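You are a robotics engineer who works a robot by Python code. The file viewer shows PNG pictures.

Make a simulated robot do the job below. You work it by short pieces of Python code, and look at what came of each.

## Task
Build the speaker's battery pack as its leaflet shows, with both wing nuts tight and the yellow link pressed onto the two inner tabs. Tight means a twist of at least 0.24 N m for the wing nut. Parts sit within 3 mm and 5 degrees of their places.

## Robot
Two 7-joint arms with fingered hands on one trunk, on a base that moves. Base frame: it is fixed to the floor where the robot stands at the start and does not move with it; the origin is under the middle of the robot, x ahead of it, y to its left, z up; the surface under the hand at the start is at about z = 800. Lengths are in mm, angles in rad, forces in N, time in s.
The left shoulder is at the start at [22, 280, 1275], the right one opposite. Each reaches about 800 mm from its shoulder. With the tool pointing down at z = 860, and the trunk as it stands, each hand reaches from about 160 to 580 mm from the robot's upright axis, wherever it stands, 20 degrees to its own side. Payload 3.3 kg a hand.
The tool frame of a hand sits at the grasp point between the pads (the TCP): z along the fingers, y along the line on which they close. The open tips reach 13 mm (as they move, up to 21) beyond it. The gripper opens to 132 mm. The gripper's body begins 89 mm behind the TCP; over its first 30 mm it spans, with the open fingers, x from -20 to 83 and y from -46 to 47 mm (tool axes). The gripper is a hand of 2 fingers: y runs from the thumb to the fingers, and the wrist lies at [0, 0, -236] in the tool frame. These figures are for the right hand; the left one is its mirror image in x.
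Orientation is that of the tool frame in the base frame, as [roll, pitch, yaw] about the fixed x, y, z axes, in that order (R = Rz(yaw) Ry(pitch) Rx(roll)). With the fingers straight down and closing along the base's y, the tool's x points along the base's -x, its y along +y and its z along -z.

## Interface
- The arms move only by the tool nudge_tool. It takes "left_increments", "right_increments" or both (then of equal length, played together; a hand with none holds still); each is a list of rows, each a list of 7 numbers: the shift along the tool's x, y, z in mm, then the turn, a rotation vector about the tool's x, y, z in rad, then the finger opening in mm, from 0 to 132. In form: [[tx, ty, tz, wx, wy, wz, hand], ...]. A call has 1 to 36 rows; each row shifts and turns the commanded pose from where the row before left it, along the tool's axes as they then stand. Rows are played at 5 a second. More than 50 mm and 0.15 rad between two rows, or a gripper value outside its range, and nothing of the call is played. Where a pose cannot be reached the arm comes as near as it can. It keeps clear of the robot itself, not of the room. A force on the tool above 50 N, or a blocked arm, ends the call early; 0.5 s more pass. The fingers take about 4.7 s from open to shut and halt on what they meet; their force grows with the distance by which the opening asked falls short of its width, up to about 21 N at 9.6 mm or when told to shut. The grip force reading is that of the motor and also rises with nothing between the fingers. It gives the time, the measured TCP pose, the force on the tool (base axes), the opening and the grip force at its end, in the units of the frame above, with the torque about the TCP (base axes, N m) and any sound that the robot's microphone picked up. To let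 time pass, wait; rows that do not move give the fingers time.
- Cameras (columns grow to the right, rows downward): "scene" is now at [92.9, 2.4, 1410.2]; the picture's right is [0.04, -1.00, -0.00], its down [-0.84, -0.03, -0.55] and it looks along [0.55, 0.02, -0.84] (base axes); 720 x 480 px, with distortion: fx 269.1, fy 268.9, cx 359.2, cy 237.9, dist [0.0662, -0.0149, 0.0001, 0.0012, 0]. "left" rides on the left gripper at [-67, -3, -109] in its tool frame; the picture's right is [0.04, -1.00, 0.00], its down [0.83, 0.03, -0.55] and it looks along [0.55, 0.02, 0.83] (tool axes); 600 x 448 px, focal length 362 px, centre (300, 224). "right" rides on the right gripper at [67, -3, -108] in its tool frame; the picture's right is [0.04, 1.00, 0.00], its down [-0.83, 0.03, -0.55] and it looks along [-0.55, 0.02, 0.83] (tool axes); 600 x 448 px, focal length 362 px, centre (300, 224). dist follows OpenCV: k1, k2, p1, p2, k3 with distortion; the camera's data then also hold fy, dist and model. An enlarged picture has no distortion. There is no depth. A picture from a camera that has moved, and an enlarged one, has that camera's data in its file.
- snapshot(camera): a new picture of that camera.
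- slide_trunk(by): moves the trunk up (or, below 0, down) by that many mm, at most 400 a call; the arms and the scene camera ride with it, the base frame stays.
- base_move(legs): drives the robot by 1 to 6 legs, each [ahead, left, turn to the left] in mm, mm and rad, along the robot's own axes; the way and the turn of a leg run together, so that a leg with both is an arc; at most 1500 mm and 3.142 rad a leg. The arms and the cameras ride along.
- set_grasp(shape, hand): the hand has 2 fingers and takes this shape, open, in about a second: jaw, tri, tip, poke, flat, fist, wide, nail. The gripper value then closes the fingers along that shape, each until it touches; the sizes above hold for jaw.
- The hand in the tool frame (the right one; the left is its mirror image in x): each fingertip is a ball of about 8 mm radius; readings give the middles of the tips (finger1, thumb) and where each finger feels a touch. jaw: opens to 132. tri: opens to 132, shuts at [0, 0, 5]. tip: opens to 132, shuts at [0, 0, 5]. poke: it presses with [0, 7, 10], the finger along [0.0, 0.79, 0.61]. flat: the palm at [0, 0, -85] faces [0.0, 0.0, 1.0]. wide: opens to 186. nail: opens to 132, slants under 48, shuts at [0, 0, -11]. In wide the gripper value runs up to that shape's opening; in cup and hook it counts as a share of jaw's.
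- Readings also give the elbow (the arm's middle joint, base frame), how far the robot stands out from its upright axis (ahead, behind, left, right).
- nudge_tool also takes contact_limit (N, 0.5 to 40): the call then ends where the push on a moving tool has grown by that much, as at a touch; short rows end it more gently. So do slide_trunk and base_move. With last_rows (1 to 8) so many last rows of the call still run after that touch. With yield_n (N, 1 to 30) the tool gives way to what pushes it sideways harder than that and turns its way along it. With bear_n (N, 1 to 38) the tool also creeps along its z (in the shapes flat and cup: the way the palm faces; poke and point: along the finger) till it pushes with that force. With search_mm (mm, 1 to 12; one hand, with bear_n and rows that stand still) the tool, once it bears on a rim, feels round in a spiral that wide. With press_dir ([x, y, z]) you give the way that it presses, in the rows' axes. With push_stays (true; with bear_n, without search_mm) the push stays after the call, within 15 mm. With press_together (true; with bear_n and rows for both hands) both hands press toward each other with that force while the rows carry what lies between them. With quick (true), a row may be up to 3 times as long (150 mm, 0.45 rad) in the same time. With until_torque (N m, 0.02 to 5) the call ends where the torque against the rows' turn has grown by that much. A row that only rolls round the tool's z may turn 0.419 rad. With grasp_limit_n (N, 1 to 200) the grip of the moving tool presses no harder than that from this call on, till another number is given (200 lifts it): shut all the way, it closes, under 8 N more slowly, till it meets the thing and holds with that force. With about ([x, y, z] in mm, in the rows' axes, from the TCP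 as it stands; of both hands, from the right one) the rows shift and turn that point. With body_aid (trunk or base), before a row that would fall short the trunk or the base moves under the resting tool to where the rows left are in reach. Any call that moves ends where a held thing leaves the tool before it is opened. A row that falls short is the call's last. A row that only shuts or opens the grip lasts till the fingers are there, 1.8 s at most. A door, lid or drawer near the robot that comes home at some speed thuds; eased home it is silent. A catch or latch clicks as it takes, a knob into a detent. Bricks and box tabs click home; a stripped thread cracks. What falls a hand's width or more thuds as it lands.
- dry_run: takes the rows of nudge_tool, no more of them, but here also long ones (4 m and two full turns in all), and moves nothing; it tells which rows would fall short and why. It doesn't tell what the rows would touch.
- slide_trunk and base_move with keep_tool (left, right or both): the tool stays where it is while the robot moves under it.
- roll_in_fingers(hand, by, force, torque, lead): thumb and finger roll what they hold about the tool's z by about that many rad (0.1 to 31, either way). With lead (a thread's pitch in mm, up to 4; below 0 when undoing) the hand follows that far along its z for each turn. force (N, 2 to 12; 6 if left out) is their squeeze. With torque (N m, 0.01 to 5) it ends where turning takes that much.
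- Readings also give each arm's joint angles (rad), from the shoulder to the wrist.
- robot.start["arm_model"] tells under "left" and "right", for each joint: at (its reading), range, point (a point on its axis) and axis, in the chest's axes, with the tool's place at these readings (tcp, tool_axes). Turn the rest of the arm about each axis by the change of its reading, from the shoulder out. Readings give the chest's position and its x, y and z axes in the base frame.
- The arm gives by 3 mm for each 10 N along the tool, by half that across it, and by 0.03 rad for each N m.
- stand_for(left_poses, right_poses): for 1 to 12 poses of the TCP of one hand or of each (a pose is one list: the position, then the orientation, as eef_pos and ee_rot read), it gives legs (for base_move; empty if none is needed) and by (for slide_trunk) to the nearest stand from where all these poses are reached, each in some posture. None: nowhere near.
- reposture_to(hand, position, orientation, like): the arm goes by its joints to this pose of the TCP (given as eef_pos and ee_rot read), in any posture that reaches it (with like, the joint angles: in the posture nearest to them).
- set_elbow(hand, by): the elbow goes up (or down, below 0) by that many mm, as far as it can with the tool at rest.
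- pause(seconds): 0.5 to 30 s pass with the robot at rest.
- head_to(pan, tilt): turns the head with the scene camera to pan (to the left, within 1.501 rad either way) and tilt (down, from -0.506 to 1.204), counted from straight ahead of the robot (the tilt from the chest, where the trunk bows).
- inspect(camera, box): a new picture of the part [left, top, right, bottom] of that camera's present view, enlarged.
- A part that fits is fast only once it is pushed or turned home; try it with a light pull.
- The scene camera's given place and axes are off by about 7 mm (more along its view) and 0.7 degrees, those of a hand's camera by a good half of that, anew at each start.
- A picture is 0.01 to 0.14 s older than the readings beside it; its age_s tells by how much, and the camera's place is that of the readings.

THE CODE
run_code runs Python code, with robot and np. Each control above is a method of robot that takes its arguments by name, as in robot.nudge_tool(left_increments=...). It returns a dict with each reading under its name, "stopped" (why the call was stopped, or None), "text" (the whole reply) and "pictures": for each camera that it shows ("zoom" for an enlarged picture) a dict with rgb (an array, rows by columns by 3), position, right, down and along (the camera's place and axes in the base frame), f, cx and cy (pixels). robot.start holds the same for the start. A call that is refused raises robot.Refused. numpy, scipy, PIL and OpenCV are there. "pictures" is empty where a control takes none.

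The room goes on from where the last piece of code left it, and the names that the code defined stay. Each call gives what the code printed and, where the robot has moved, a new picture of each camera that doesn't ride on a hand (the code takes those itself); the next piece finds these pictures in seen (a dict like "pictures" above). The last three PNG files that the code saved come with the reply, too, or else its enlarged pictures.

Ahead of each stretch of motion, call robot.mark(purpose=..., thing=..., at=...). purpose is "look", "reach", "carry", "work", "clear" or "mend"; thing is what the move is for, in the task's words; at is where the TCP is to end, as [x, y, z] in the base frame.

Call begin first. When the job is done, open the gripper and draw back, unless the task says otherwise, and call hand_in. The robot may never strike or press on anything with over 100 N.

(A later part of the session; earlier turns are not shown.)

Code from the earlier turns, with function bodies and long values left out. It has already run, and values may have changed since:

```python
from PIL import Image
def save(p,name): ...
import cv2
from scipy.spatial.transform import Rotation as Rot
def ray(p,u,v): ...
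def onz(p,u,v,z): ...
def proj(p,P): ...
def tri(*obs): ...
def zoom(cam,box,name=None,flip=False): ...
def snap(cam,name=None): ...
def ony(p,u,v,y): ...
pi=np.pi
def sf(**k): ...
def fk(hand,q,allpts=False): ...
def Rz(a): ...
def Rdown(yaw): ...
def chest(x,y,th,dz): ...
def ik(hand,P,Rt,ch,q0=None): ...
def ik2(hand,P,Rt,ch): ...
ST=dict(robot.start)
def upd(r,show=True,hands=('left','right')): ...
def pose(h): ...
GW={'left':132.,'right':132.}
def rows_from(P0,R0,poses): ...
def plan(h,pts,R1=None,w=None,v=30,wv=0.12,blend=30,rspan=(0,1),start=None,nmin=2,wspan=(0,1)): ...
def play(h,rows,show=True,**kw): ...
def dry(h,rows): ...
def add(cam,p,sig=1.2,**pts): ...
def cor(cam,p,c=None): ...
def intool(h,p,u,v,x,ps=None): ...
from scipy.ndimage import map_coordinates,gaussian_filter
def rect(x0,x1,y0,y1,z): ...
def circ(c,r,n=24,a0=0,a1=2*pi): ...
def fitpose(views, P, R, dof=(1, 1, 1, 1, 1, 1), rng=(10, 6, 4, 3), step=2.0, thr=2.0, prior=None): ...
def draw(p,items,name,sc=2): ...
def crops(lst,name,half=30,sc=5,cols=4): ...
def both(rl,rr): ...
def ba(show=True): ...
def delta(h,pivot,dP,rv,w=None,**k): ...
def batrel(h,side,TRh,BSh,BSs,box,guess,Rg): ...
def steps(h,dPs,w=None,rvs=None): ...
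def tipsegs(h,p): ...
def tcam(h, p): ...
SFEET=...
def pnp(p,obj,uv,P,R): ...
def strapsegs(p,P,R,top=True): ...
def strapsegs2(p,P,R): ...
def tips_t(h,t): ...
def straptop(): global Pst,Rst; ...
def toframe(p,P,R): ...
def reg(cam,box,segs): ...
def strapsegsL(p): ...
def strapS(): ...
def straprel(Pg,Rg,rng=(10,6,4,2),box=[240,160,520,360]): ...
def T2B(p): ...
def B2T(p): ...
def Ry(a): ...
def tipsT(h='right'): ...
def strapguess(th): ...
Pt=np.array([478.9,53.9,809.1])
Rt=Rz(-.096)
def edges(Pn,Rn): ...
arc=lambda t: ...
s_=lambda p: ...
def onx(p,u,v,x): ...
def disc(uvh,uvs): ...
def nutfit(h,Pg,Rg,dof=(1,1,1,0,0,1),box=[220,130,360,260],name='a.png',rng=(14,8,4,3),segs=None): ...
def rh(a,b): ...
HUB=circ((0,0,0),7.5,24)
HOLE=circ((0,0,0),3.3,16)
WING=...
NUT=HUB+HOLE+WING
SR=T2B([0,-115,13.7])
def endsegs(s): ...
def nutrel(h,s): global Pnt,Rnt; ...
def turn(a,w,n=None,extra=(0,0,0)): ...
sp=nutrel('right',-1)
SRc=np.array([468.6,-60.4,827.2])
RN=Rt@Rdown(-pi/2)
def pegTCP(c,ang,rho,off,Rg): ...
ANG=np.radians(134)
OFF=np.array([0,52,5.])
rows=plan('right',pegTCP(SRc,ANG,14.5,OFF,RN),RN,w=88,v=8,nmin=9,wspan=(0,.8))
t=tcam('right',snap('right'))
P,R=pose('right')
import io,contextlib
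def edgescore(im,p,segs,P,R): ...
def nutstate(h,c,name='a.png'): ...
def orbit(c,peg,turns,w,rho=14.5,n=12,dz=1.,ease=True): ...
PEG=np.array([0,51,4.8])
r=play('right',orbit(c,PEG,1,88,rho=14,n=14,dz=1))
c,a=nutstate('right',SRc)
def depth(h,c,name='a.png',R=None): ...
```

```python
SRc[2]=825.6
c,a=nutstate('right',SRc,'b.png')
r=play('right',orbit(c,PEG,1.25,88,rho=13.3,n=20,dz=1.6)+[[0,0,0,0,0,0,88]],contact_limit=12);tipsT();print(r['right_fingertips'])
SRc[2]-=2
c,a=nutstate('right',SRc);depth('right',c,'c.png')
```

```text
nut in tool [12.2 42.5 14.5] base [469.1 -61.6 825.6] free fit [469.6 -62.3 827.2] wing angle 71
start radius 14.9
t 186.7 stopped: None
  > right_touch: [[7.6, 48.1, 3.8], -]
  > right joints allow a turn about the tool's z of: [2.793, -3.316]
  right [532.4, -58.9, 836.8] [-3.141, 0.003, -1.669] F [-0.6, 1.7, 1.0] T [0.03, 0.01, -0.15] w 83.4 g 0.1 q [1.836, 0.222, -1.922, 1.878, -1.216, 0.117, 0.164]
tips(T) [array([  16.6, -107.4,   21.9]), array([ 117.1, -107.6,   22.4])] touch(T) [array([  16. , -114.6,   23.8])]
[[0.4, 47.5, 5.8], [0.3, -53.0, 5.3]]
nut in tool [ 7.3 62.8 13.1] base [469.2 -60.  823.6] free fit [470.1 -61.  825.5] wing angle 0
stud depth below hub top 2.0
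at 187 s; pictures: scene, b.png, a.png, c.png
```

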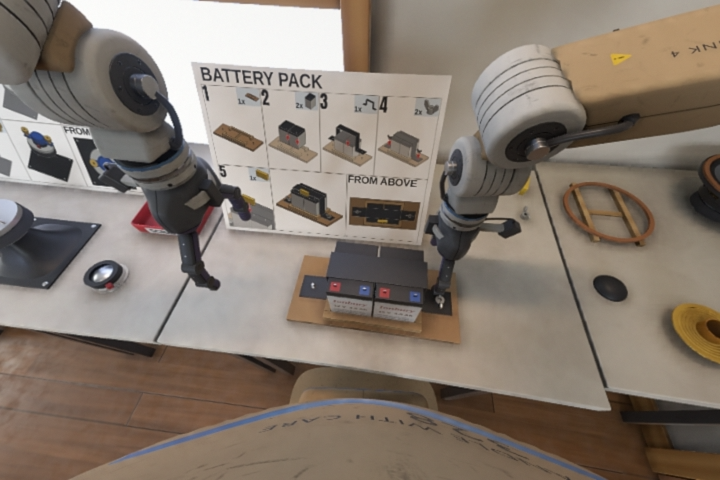

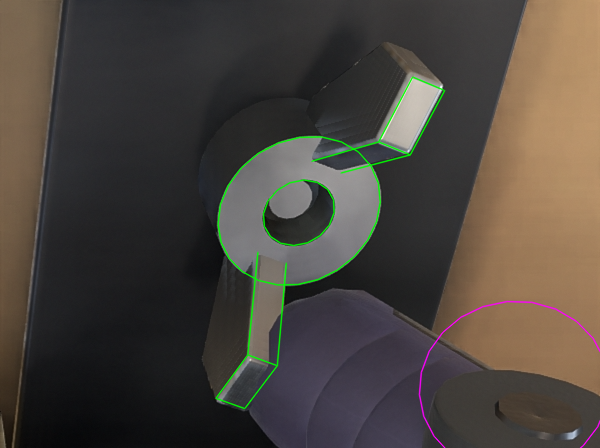

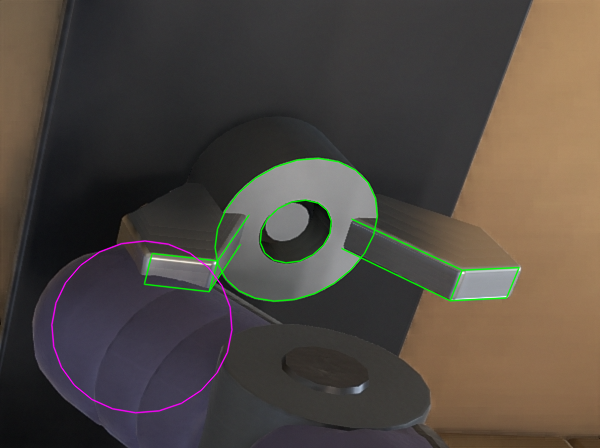

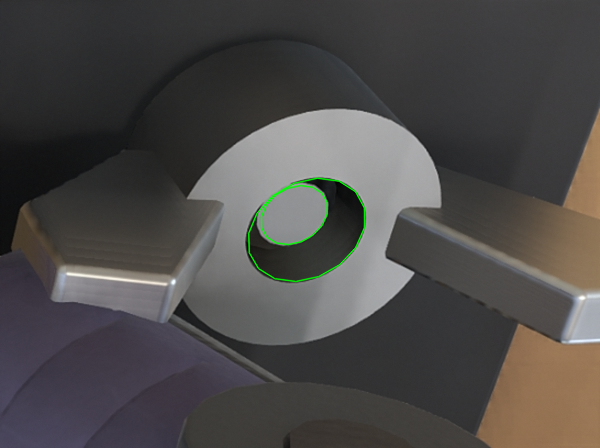

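```python
SRc[2]=825.1
c,a=nutstate('right',SRc,'b.png')
r=play('right',orbit(c,PEG,2,88,rho=13.6,n=16,dz=.5)+[[0,0,0,0,0,0,88]],contact_limit=12);tipsT();print(r['right_fingertips'])
SRc[2]-=2
c,a=nutstate('right',SRc);depth('right',c,'c.png');zoom('scene',[415,275,475,320],'b.png');
```

```text
nut in tool [ 8.  62.  11.6] base [469.9 -60.7 825.1] free fit [470.1 -60.9 825.4] wing angle 1
start radius 13.6
t 191.1 stopped: stopped in row 18 (right hand): the force on the tool changed by as much as was asked; the commanded pose now lies on the row's line, as far along as the tool got
  > right_touch: [[5.9, 44.2, 3.4], -]
  > right joints allow a turn about the tool's z of: [2.793, -3.316]
  > stopped in row 18 (right hand): the force on the tool changed by as much as was asked; the commanded pose now lies on the row's line, as far along as the tool got
  right [528.1, -56.4, 836.6] [3.137, 0.016, -1.675] F [0.3, 0.9, 0.3] T [-0.01, 0.02, -0.06] w 78.5 g 0.0 q [1.834, 0.225, -1.922, 1.892, -1.203, 0.113, 0.18]
tips(T) [array([  19.4, -104.7,   22.9]), array([ 111.9, -105.6,   22.3])] touch(T) [array([  15.3, -110.6,   24.2])]
[[0.0, 40.1, 4.8], [0.2, -52.4, 5.0]]
nut in tool [ 9.5 59.2 13.6] base [468.2 -59.5 823.1] free fit [468.9 -60.3 824.8] wing angle 9
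stud depth below hub top 6.8
at 192 s; pictures: scene, a.png, c.png, b.png
```

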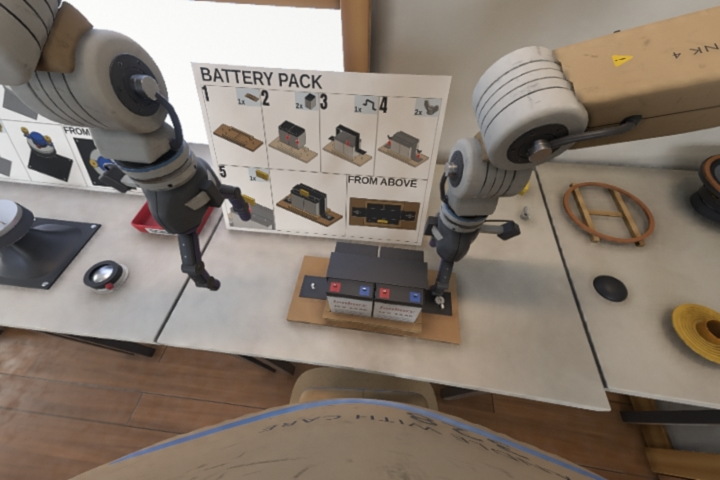

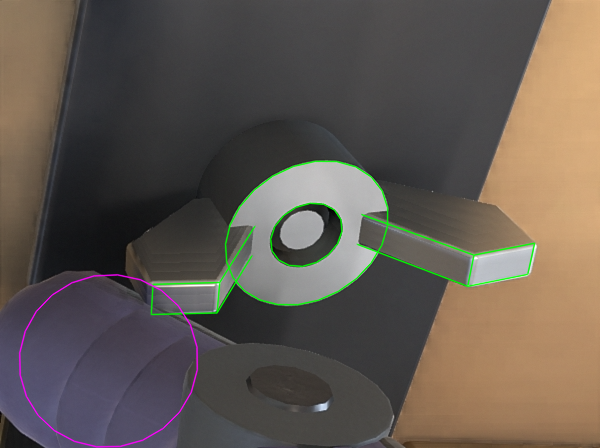

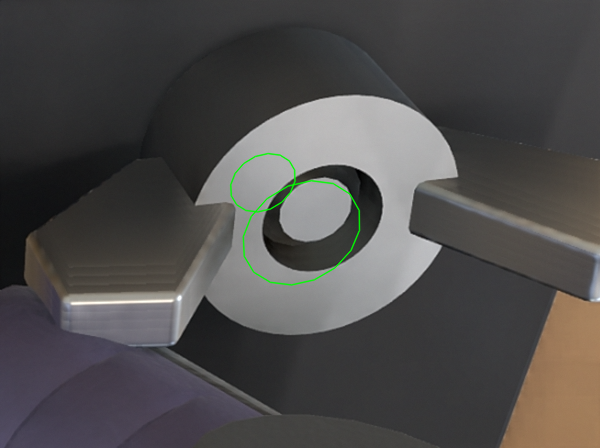

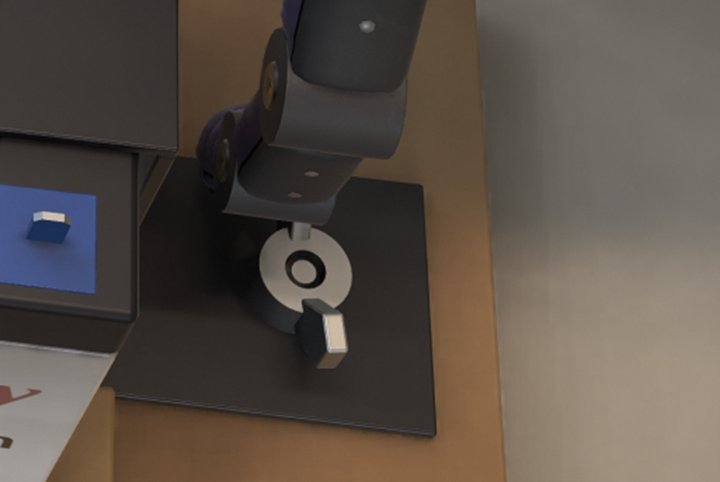

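```python
t=tcam('right',snap('right'));P,R=pose('right')
ES=[((-65,-150,0),(65,-150,0)),((65,-150,0),(65,-100,0)),((-65,-150,0),(-65,-110,0)),((24,-84.5,14),(46,-84.5,14)),((58,-84.5,14),(58,-30,14)),((24,-72.5,14),(46,-72.5,14)),((46,-70,14),(46,-30,14))]
Ptt,Rtt=fitpose([(t,ES)],R.T@(Pt-P),R.T@Rt,dof=(1,1,1,0,0,1),rng=(8,4,2),step=1)
draw(t,[(ES+SFEET,Ptt,Rtt)],'b.png',2)
tz=toframe(tcam('right',zoom('right',[400,70,580,205])),Ptt,Rtt)
Ph,_=fitpose([(tz,HUB+HOLE)],[0,-115,14.],np.eye(3),dof=(1,0,1,0,0,0),rng=(14,8,4,2),step=.7)
draw(tz,[(HUB+HOLE,Ph,np.eye(3)),(circ((0,0,-8),7.5,10,-2.2,0)+circ((0,0,-10),7.5,10,-2.2,0),Ph,np.eye(3)),(SFEET,np.zeros(3),np.eye(3))],'a.png',2)
im=np.asarray(tz['rgb']).astype(float);Image.fromarray(cv2.resize((255*np.clip(im/160,0,1)**.6).astype(np.uint8),None,fx=2,fy=2)).save('c.png')
```

```text
fit [-104.83   60.8    29.51] [ 3.126  0.004 -1.576] n 316 med 0.25
fit [  -0.1  -115.     13.48] [0. 0. 0.] n 58 med 0.61
at 192 s; pictures: b.png, a.png, c.png
```

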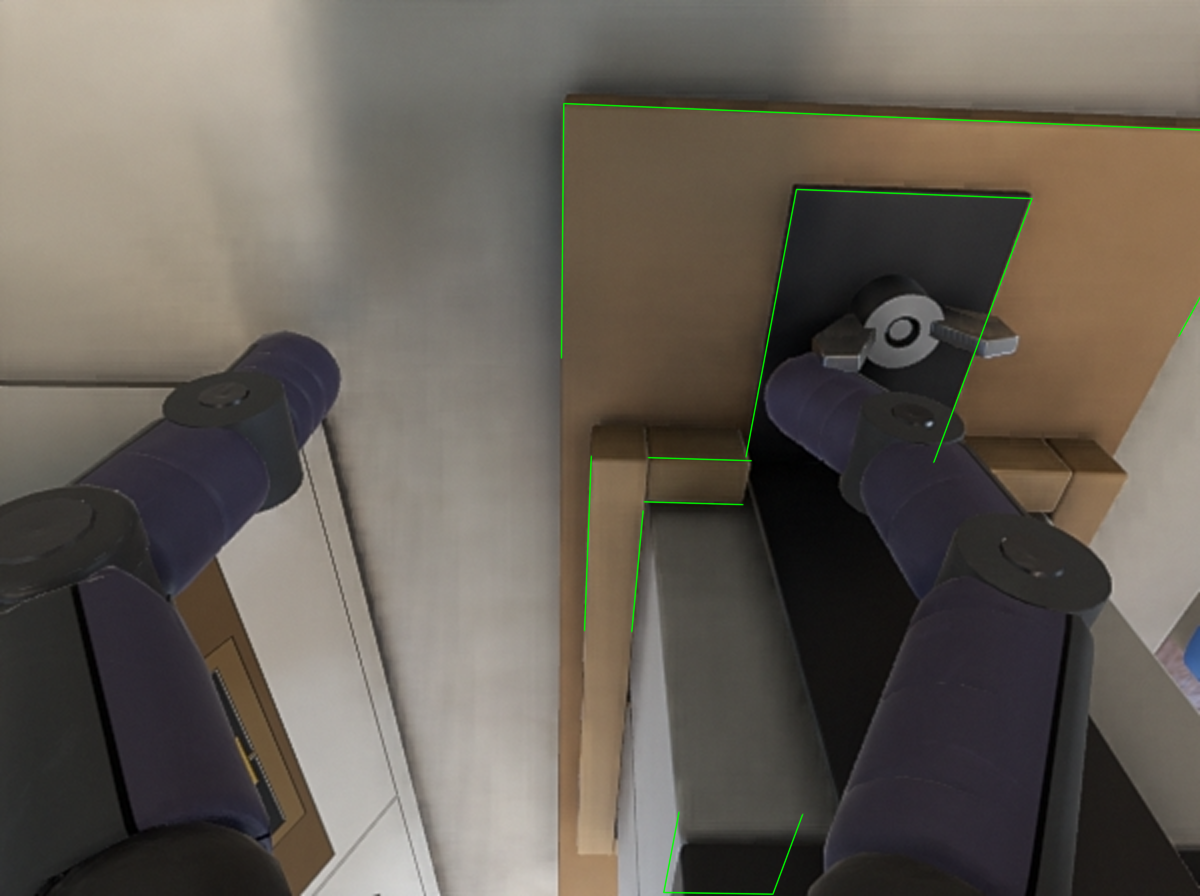

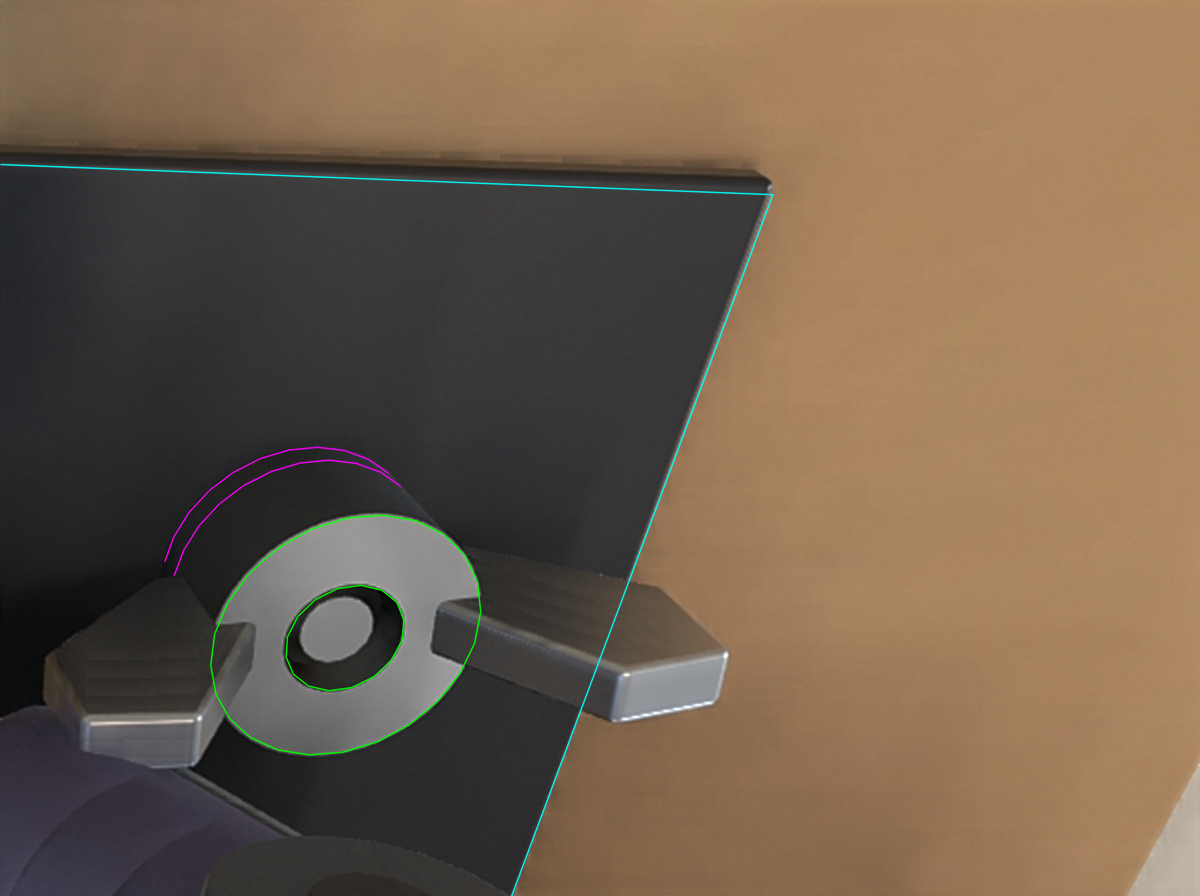

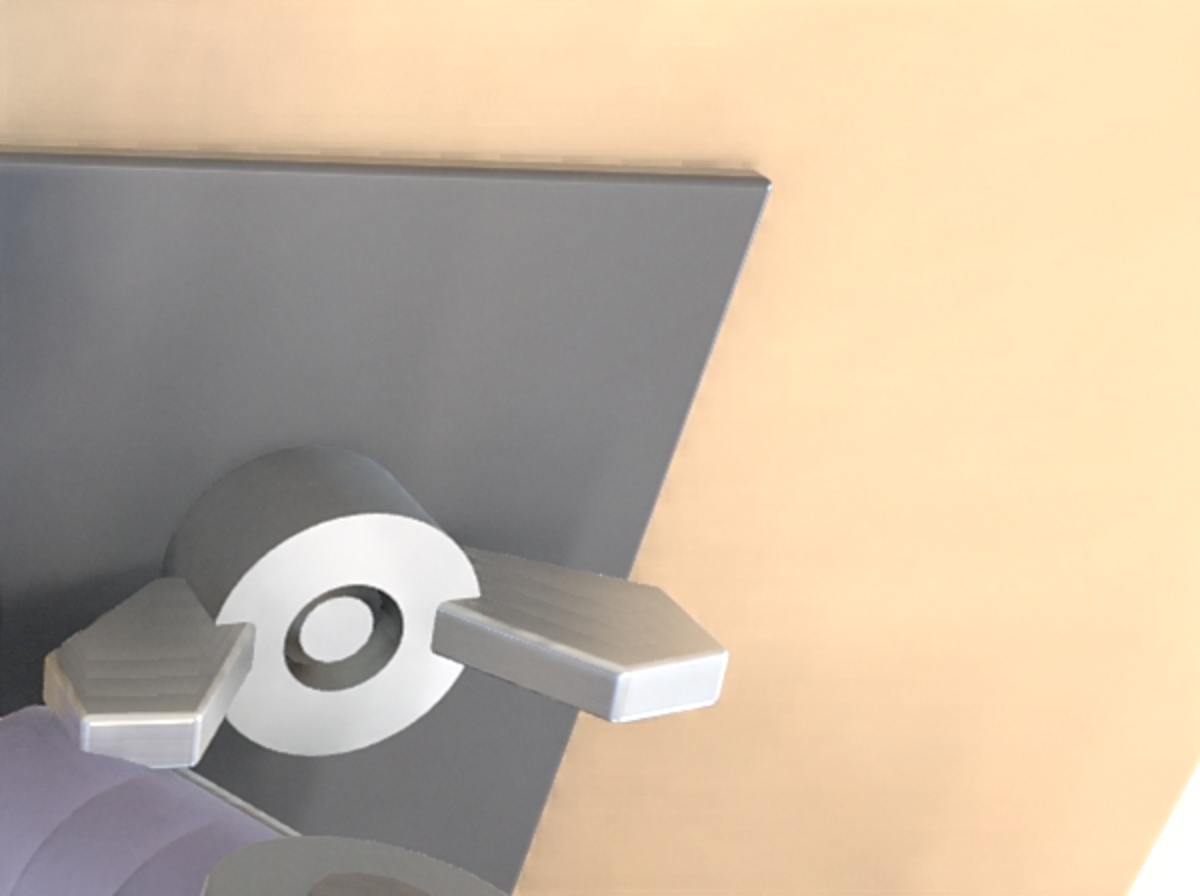

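```python
def spheres(h,w):
    sg=1 if h=='right' else -1;s=w/2+8.2;m=np.interp(w,[0,19,28,38,52,65,90,132],[35.5,43.5,47,50,55,58.5,62,59])+1;d=np.interp(w,[0,30,90,132],[21,35,53,70])
    S=[((sg*67,0,-108),22,'cam'),((-sg*30,0,-118),16,'block')]
    for k in(1,-1): S+=[((0,k*s,5),8,'tip'),((0,k*d,-15),11,'dist'),((0,k*m,-45),13,'mid'),((0,k*33,-85),14,'base'),((0,k*24,-107),23,'body')]
    return S
def boxd(p,lo,hi): return np.linalg.norm(np.maximum(0,np.maximum(np.array(lo)-p,p-np.array(hi))))
def clear(h,P,R,w):
    out=[]
    for c,rad,n in spheres(h,w):
        p=B2T(P+R@c);out.append((round(min(boxd(p,(-45,-72,0),(45,72,103)),boxd(p,(-22,-76,0),(22,76,106)),boxd(p,(-58,-84.5,0),(58,84.5,15.5)),boxd(p,(-37,-63,0),(-33,63,112)))-rad,1),n))
    return min(out)
def simrows(h,rows,start=None):
    P,R=start or pose(h);out=[]
    for x in rows:
        P=P+R@x[:3];R=R@Rot.from_rotvec(x[3:6]).as_matrix();out.append(clear(h,P,R,x[6]))
    print('clearance',min(out),[float(o[0]) for o in out]);return P,R
def Rx(a): return Rot.from_euler('x',a).as_matrix()
def drvpose(hub,side,thumbang,beta=.3,up=6.):
    Rg=Rt@Rx(-side*beta)@Rz(thumbang)@Rdown(-pi/2)
    return hub-Rg@[0,0,5+up],Rg
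SRc=np.array([468.9,-60.5,824.3])
Pg,Rg=drvpose(SRc,-1,np.radians(78))
print(B2T(Pg),[clear('right',*drvpose(SRc,-1,np.radians(a)),10) for a in range(90,-300,-30)])
P,R=pose('right');Pup=Pg-Rg@[0,0,17]
rows=plan('right',[P+[0,0,19],Pup],Rg,w=6,v=5,wv=.14,blend=10,rspan=(.35,1),nmin=22,wspan=(.1,.8))
simrows('right',rows);dry('right',rows+[[0,0,17,0,0,0,6]]+[[0,0,0,0,0,.4,6]]*6)
```

```text
[   1.012 -118.082   25.709] [(np.float64(3.5), 'mid'), (np.float64(8.7), 'mid'), (np.float64(18.8), 'tip'), (np.float64(24.6), 'tip'), (np.float64(18.8), 'tip'), (np.float64(8.7), 'mid'), (np.float64(3.5), 'mid'), (np.float64(8.7), 'mid'), (np.float64(18.8), 'tip'), (np.float64(21.8), 'cam'), (np.float64(18.8), 'tip'), (np.float64(8.7), 'mid'), (np.float64(3.5), 'mid')]
clearance (np.float64(9.1), 'mid') [13.7, 14.7, 16.3, 16.3, 16.7, 17.5, 18.6, 19.7, 27.0, 27.2, 24.5, 23.5, 19.7, 15.6, 11.3, 10.3, 11.6, 9.9, 9.1, 9.9, 10.6, 10.9]
29 rows; dry: every row is in reach
right fingertips at the last pose, as now bent (base frame): [[447.0, -22.0, 842.0], [491.0, -110.0, 817.0]]
at 192 s; pictures: scene
```

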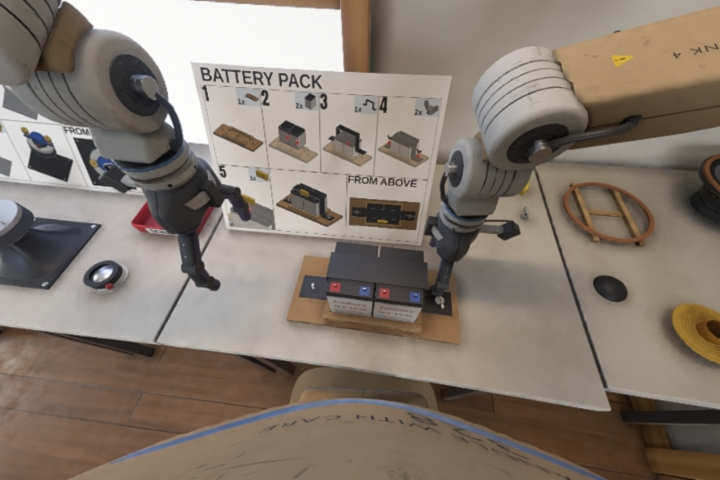

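```python
robot.mark(purpose='work',thing='wing nut',at=list(Pg))
r=play('right',rows+[[0,0,0,0,0,0,6]],contact_limit=10);tipsT();print(r['right_fingertips'])
c,a=nutstate('right',SRc);snap('right','b.png');zoom('scene',[380,200,560,360],'c.png');
```

```text
t 196.6 stopped: None
  > right joints allow a turn about the tool's z of: [4.014, -1.745]
  right [466.9, -70.3, 850.7] [-2.848, 0.056, -0.298] F [1.0, -0.3, 0.1] T [0.0, 0.02, 0.01] w 6.4 g 0.1 q [1.84, 0.586, -1.915, 2.351, -0.997, -0.093, -1.124]
tips(T) [array([  -2.7, -134.1,   33.1]), array([   2.7, -113.4,   40.8])] touch(T) []
[[-0.3, 11.7, 5.4], [0.4, -11.0, 4.1]]
nut in tool [-0.1 -2.4 28.2] base [468.5 -59.9 824.5] free fit [469.4 -61.1 826.8] wing angle 8
at 197 s; pictures: scene, a.png, b.png, c.png
```

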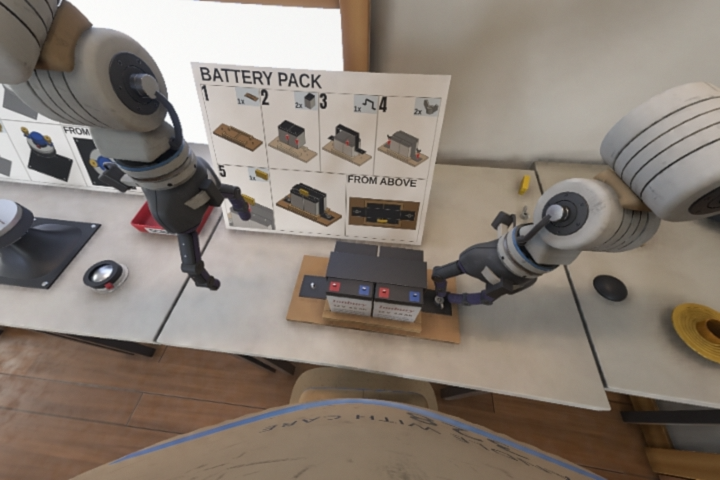

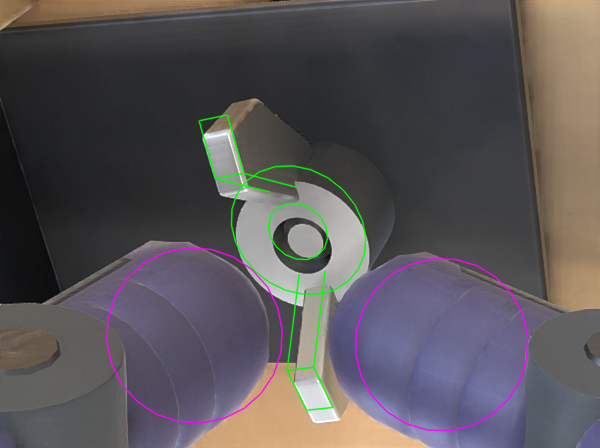

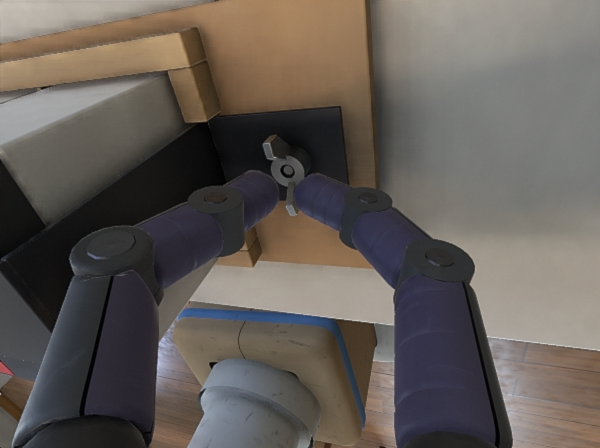

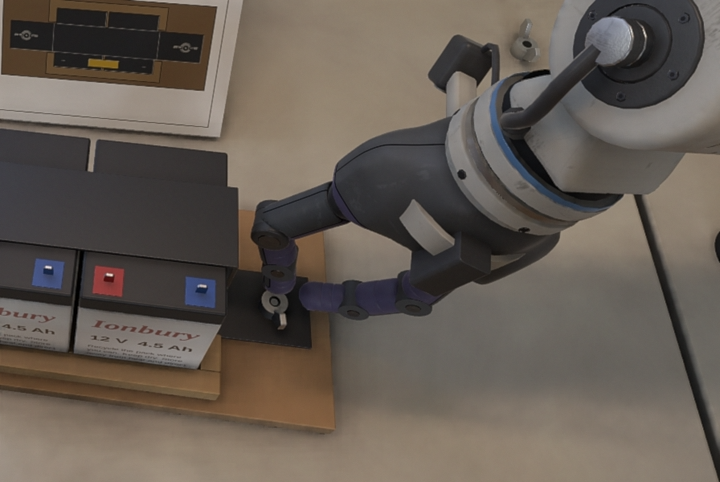

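```python
print(ST.keys())
print(pose('right'),ST['right_fingertips'],GW)
Pn_,a=nutstate('right',SRc,'a.png')
p=snap('right','b.png'); s=snap('scene','c.png')
```

```text
dict_keys(['stopped', 'text', 't', 'left_eef_pos', 'left_ee_rot', 'left_contact_force', 'left_ft_torque', 'left_gripper_width', 'left_finger_force', 'left_shape', 'left_fingertips', 'left_joint angles', 'left_elbow', 'right_eef_pos', 'right_ee_rot', 'right_contact_force', 'right_ft_torque', 'right_gripper_width', 'right_finger_force', 'right_shape', 'right_fingertips', 'right_joint angles', 'right_elbow', 'trunk travel left (down, up)', 'robot x, y, heading', 'stands out', 'chest position', 'chest axes', 'head pan, tilt', 'pictures', 'arm_model', "left joints allow a turn about the tool's z of", 'left_mean force', 'left_touch', 'right_mean force', "right joints allow a turn about the tool's z of", 'right_touch', 'stopped in row 5 (right hand)', 'stopped in row 6 (right hand)', 'stopped in row 4 (right hand)', 'stopped in row 10 (right hand)', 'stopped in row 6 (left hand)', 'stopped in row 8 (left hand)', 'stopped in row 7 (right hand)', 'stopped in row 18 (right hand)'])
(array([466.9, -70.3, 850.7]), array([[ 0.954, -0.297,  0.034],
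       [-0.293, -0.91 ,  0.292],
       [-0.056, -0.289, -0.956]])) [[-0.3, 11.7, 5.4], [0.4, -11.0, 4.1]] {'left': 104.0, 'right': 6}
nut in tool [-0.  -2.3 28.2] base [468.5 -60.  824.5] free fit [469.5 -61.2 827.1] wing angle 8
at 197 s; pictures: a.png, b.png, c.png
```

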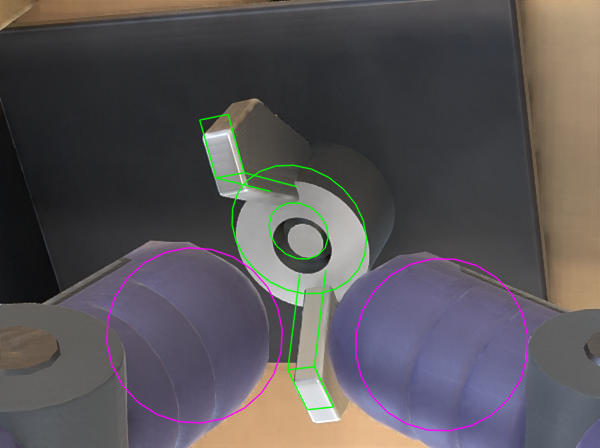

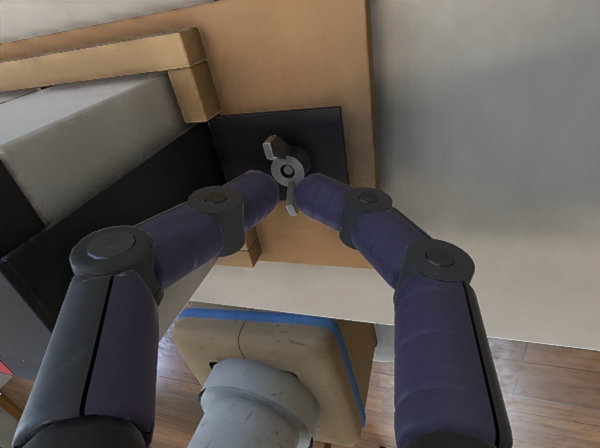

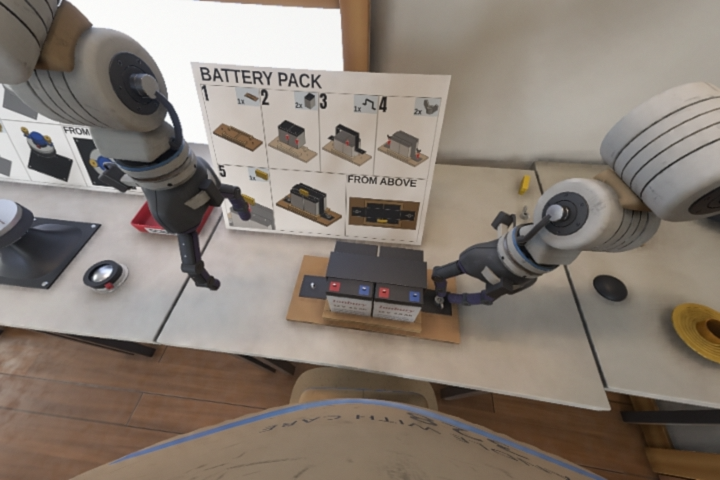

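```python
P,R=pose('right')
robot.mark(purpose='work',thing='wing nut',at=list(P+R@[-.6,-1.1,17]))
rows=[[-.3,-.6,4,0,0,0,6],[-.3,-.5,5,0,0,0,6],[0,0,5,0,0,0,6],[0,0,3,0,0,0,6]]
simrows('right',rows+turn(1.6,6))
r=play('right',rows,contact_limit=8)
print(r['right_touch'] if 'right_touch' in r else None, r['right_fingertips'])
z=zoom('right',[215,150,365,262],'a.png')
```

```text
clearance (np.float64(6.4), 'mid') [10.8, 8.8, 7.3, 6.4, 6.9, 8.5, 10.5, 13.0, 16.3, 19.0, 19.9, 21.0, 22.1, 23.2, 24.4, 24.5, 23.3, 22.7]
t 197.8 stopped: None
  > right_touch: [[-0.5, 7.0, 9.3], -]
  > right joints allow a turn about the tool's z of: [4.189, -1.745]
  right [466.8, -66.1, 837.2] [-2.85, 0.057, -0.3] F [0.2, -2.2, 2.5] T [-0.01, -0.01, 0.03] w 6.5 g 0.0 q [1.792, 0.559, -1.93, 2.321, -0.986, -0.138, -1.141]
[[-0.5, 7.0, 9.3], None] [[-0.3, 11.7, 5.4], [0.4, -11.0, 4.1]]
at 198 s; pictures: scene, a.png
```

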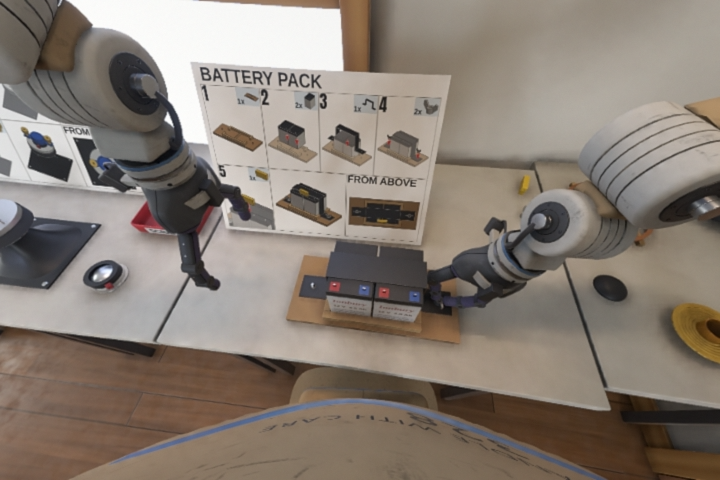

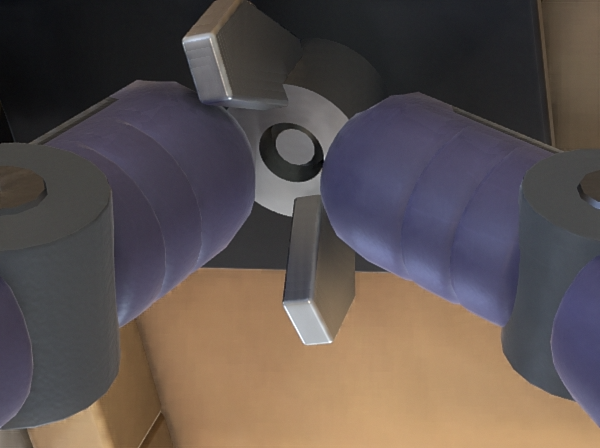

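```python
r=robot.snapshot(camera='right');print(r['text']);save(r['pictures']['right'],'b.png')
```

```text
taken
at 198 s; pictures: b.png
```

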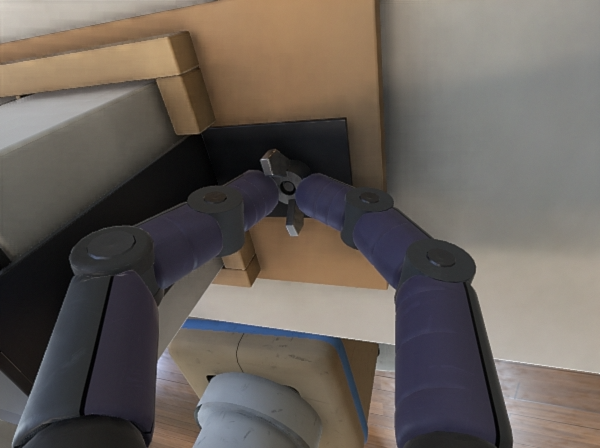

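```python
q=r['pictures']['right'];print({k:v for k,v in q.items() if k!='rgb'}); print({k:v for k,v in p.items() if k!='rgb'})
print(np.array(q['position'])-np.array(p['position']))
Pn_,a=nutstate('right',SRc,'a.png')
```

```text
{'position': array([ 529.7, -115.1,  936.8]), 'right': array([-0.259, -0.921, -0.29 ]), 'down': array([-0.823,  0.054,  0.565]), 'along': array([-0.505,  0.385, -0.772]), 'f': 362.0, 'cx': 300.0, 'cy': 224.0, 'age_s': 0.1}
{'position': array([ 529.3, -118.9,  952.9]), 'right': array([-0.258, -0.922, -0.29 ]), 'down': array([-0.823,  0.053,  0.566]), 'along': array([-0.506,  0.385, -0.772]), 'f': 362.0, 'cx': 300.0, 'cy': 224.0, 'age_s': 0.08}
[  0.4   3.8 -16.1]
nut in tool [ 0.3 -2.1 14. ] base [468.2 -60.2 824.4] free fit [467.8 -59.8 823.7] wing angle 8
at 198 s; pictures: a.png
```

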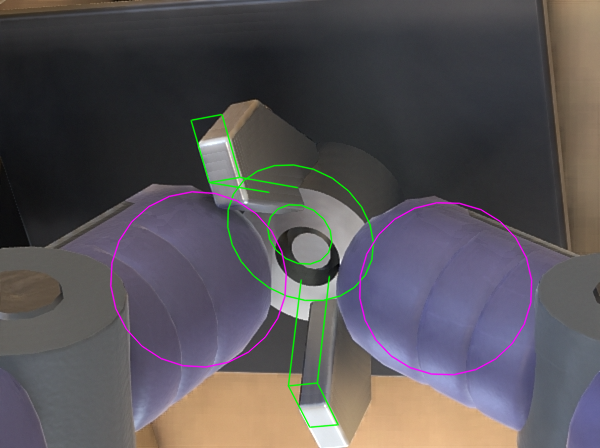

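```python
def tz(h='right'):
    P,R=pose(h);T=np.array(ST[h+'_ft_torque']);F=np.array(ST[h+'_contact_force']);return (R.T@T).round(3),(R.T@F).round(1)
rows=[[0,0,0,0,0,a,6] for a in [.06]+[.12]*4+[.07]*24]
r=play('right',rows,until_torque=.33)
print(tz(),r['right_fingertips'])
z=zoom('right',[215,130,365,242],'a.png')
```

```text
t 204.0 stopped: None
  > right_touch: [[-5.0, 7.8, 10.9], [3.2, -5.8, 6.7]]
  > right joints allow a turn about the tool's z of: [1.92, -4.014]
  right [467.0, -65.9, 836.8] [2.918, 0.193, -2.547] F [-1.9, 0.0, 2.0] T [0.03, 0.0, 0.06] w 6.6 g 3.2 q [1.726, 0.571, -1.873, 2.309, -1.037, -0.155, 1.058]
(array([-0.036, -0.004, -0.056]), array([ 1.2,  1.5, -2. ])) [[-0.3, 10.5, 5.1], [0.1, -10.7, 4.2]]
at 204 s; pictures: scene, a.png
```

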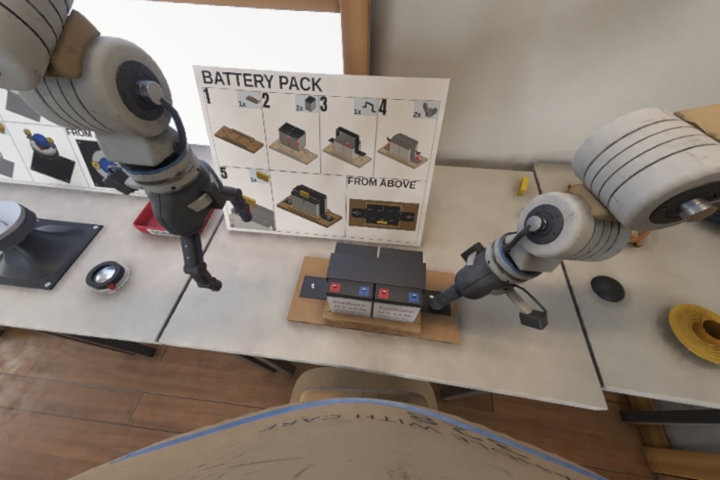

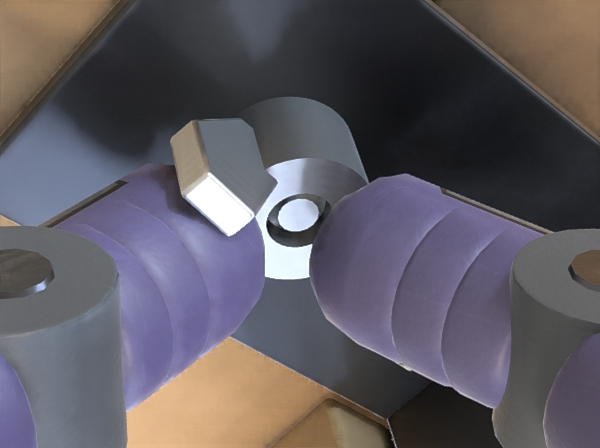

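```python
rows=[[0,0,0,0,0,a,6] for a in [.05]+[.07]*25]
simrows('right',rows);dry('right',rows)
```

```text
clearance (np.float64(7.1), 'mid') [15.1, 13.4, 12.1, 10.8, 9.8, 8.9, 8.2, 7.6, 7.3, 7.1, 7.1, 7.3, 7.7, 8.2, 9.0, 9.9, 10.9, 12.2, 13.6, 15.2, 17.0, 19.1, 21.2, 21.7, 22.2, 22.8]
26 rows; dry: every row is in reach
right fingertips at the last pose, as now bent (base frame): [[477.0, -60.0, 832.0], [458.0, -67.0, 830.0]]
at 204 s; pictures: scene
```

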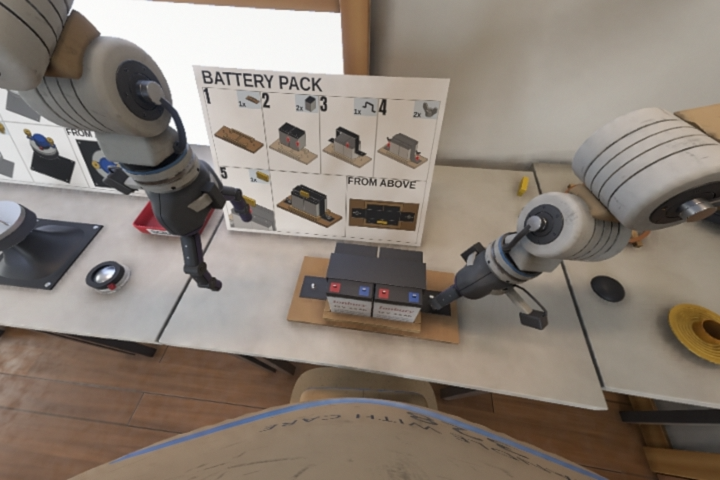

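```python
r=play('right',rows,until_torque=.29)
print(tz(),r['right_fingertips'])
z=zoom('right',[215,130,365,242],'a.png')
```

```text
t 209.6 stopped: None
  > right_touch: [[-6.1, 6.0, 5.8], [2.6, -6.5, 9.4]]
  > right joints allow a turn about the tool's z of: [0.175, -5.76]
  right [467.5, -63.9, 836.3] [3.001, -0.262, 1.978] F [-2.2, 2.8, 7.2] T [0.0, -0.06, 0.01] w 3.5 g 0.3 q [1.686, 0.578, -1.813, 2.3, -1.086, -0.147, 2.852]
(array([-0.051, -0.02 , -0.027]), array([ 5.2, -0.1, -6.1])) [[-0.6, 4.8, 2.6], [0.6, -10.9, 5.2]]
at 210 s; pictures: scene, a.png
```

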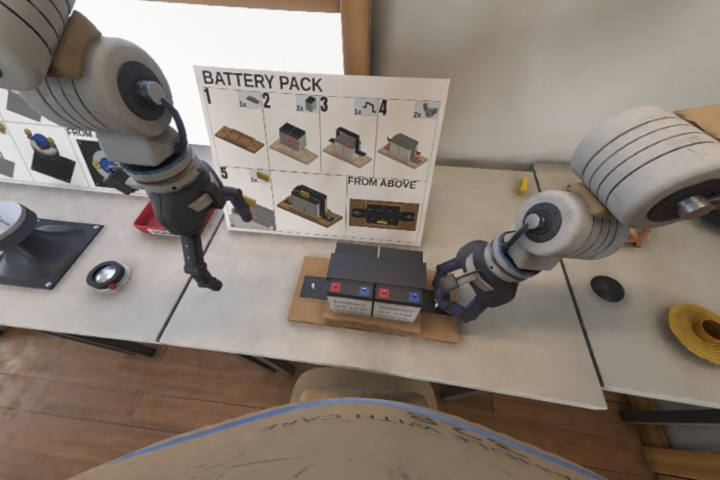

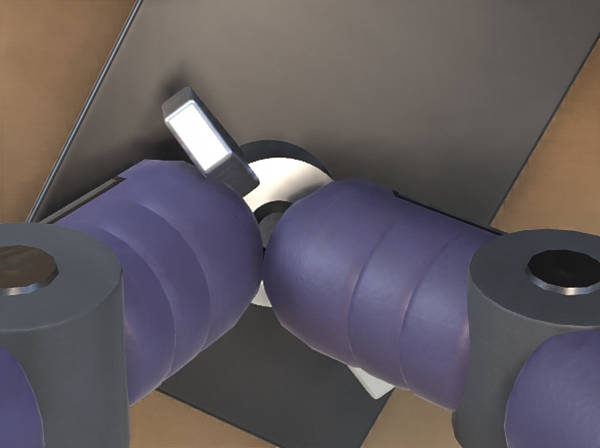

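```python
Pn_,a=nutstate('right',SRc,'a.png')
p=snap('right','b.png')
u,v=proj(cor('scene',seen['scene']),SRc);z=zoom('scene',[u-45,v-40,u+45,v+20],'c.png')
```

```text
nut in tool [ 0.1  0.4 12.5] base [468.2 -60.1 824.4] free fit [468.3 -60.2 823.3] wing angle 168
at 210 s; pictures: a.png, b.png, c.png
```

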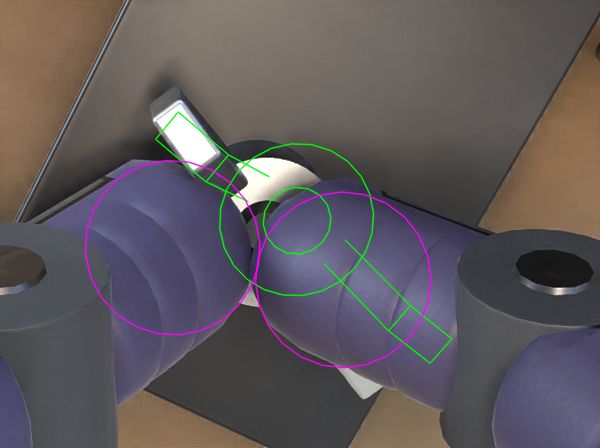

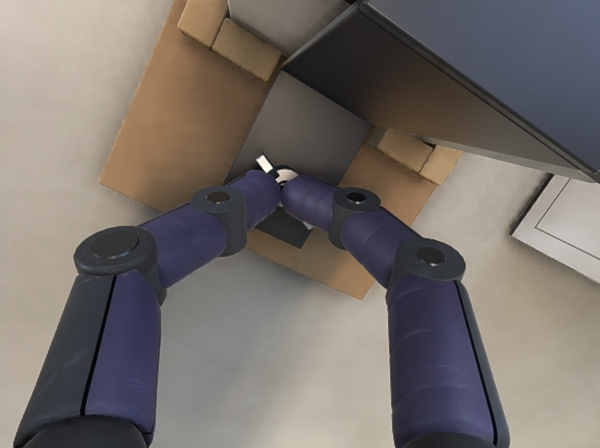

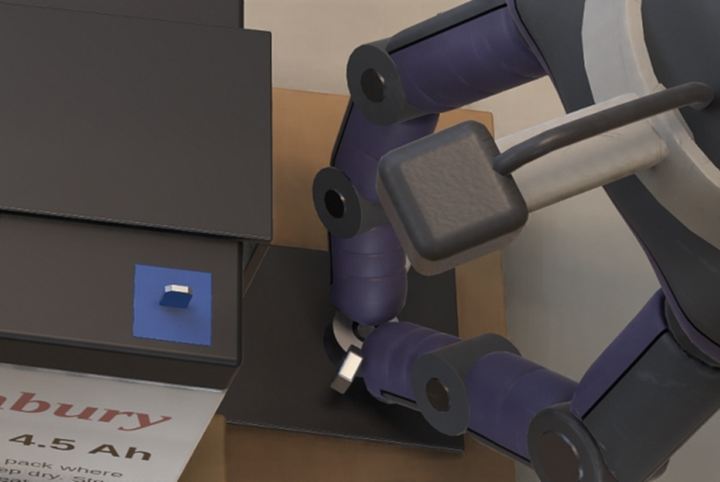

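```python
P,R=pose('right')
th=-(R[:,1]);thT=Rt.T@th;print('thumb angle',np.degrees(np.arctan2(thT[1],thT[0])))
SRc=np.array([468.4,-60.1,823.6])
def poses_rows(h,ps):
    P,R=pose(h);return rows_from(P,R,ps)
def stroke(hub,side,a0,back,w,beta,up,lift=15,h='right'):
    # lift, turn back (thumb angle grows), come down
    ps=[];P0,R0=pose(h)
    Pa,Ra=drvpose(hub,side,a0,beta,up)
    ps.append((P0-R0@[0,0,lift*.45],R0,w))
    ps.append((Pa-Ra@[0,0,lift],Ra@Rz(-.1),w))
    n=int(np.ceil((back-.2)/.40))+1;k=np.arange(n);v=np.minimum(1,np.minimum(k+.8,n-k-.2)/1.4);u=np.cumsum(v)/v.sum()
    for x in u: ps.append((Pa-Ra@[0,0,lift],Ra@Rz(-.1-(back-.2)*x),w))
    rows=poses_rows(h,ps)
    for x in rows[2:]: x[:5]=[0,0,0,0,0]
    return rows
for a in np.radians([200,205,207,210]):
    Pa,Ra=drvpose(SRc,-1,a,.33,5.5);print(np.degrees(a),(R.T@(Pa-P)).round(1),Rot.from_matrix(R.T@Ra).as_rotvec().round(3))
rows=stroke(SRc,-1,np.radians(208),pi+.35,14,.33,5.5)
print(np.round(rows,2));Pe,Re=simrows('right',rows);dry('right',rows)
simrows('right',[[0,0,15,0,0,0,14]]+turn(3.5,14),start=(Pe,Re))
```

```text
thumb angle -153.26791289327878
200.0 [-0.6  0.3  2.8] [-0.014  0.03   0.135]
205.0 [-0.6  0.3  2.8] [-0.016  0.03   0.048]
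207.0 [-0.6  0.3  2.8] [-0.016  0.029  0.013]
210.00000000000003 [-0.6  0.3  2.8] [-0.017  0.029 -0.039]
[[ 0.    0.   -6.75  0.    0.    0.   14.  ]
 [-1.01  0.06 -5.46 -0.02  0.03 -0.1  14.  ]
 [ 0.    0.    0.    0.    0.   -0.21 14.  ]
 [ 0.    0.    0.    0.    0.   -0.36 14.  ]
 [ 0.    0.    0.    0.    0.   -0.36 14.  ]
 [ 0.    0.    0.    0.    0.   -0.36 14.  ]
 [ 0.    0.    0.    0.    0.   -0.36 14.  ]
 [ 0.    0.    0.    0.    0.   -0.36 14.  ]
 [ 0.    0.    0.    0.    0.   -0.36 14.  ]
 [ 0.    0.    0.    0.    0.   -0.36 14.  ]
 [ 0.    0.    0.    0.    0.   -0.36 14.  ]
 [ 0.    0.    0.    0.    0.   -0.21 14.  ]]
clearance (np.float64(8.3), 'mid') [23.6, 26.2, 20.7, 11.6, 8.3, 10.1, 17.0, 27.1, 31.1, 31.2, 27.4, 22.7]
12 rows; dry: every row is in reach
right fingertips at the last pose, as now bent (base frame): [[464.0, -71.0, 843.0], [477.0, -61.0, 845.0]]
clearance (np.float64(3.4), 'mid') [15.3, 15.9, 17.1, 18.4, 19.9, 21.4, 23.0, 23.4, 21.8, 20.3, 18.8, 17.4, 16.2, 15.1, 12.6, 9.5, 7.2, 5.4, 4.1, 3.5, 3.4, 3.9, 5.0, 6.6, 8.8, 11.8, 14.8, 15.8, 17.1, 18.4, 19.1]
at 210 s; pictures: scene
```

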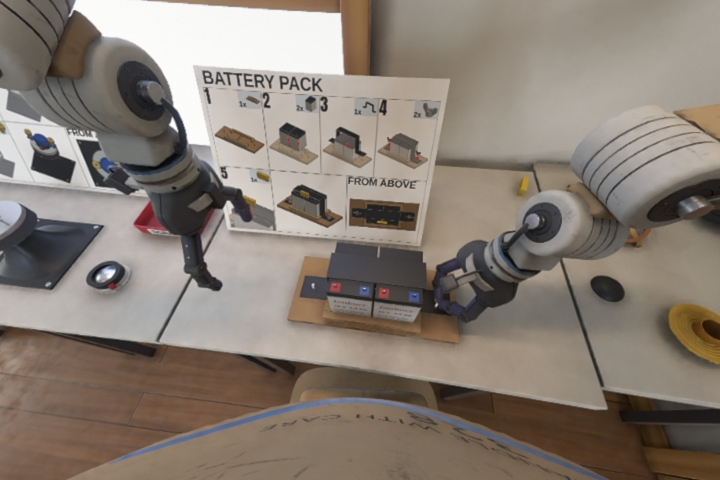

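```python
rows=stroke(SRc,-1,np.radians(208),pi+.45,14,.33,5.5,lift=23)
rows[0][6]=6;rows[1][6]=10
r=play('right',rows)
Pn_,a=nutstate('right',SRc,'a.png');d=depth('right',Pn_,'b.png');print(r['right_fingertips'])
```

```text
t 212.4 stopped: None
  > right joints allow a turn about the tool's z of: [3.665, -2.269]
  right [468.5, -71.6, 854.9] [-2.89, 0.215, -0.801] F [-1.3, -0.9, -0.2] T [0.02, 0.0, 0.0] w 14.2 g 0.0 q [1.765, 0.642, -1.848, 2.349, -1.03, -0.108, -0.658]
nut in tool [-2.7 -0.1 33.3] base [467.9 -59.  824. ] free fit [468.4 -60.  825.2] wing angle 154
stud depth below hub top 0.5
[[-0.4, 14.6, 4.7], [0.3, -15.3, 5.6]]
at 212 s; pictures: scene, a.png, b.png
```

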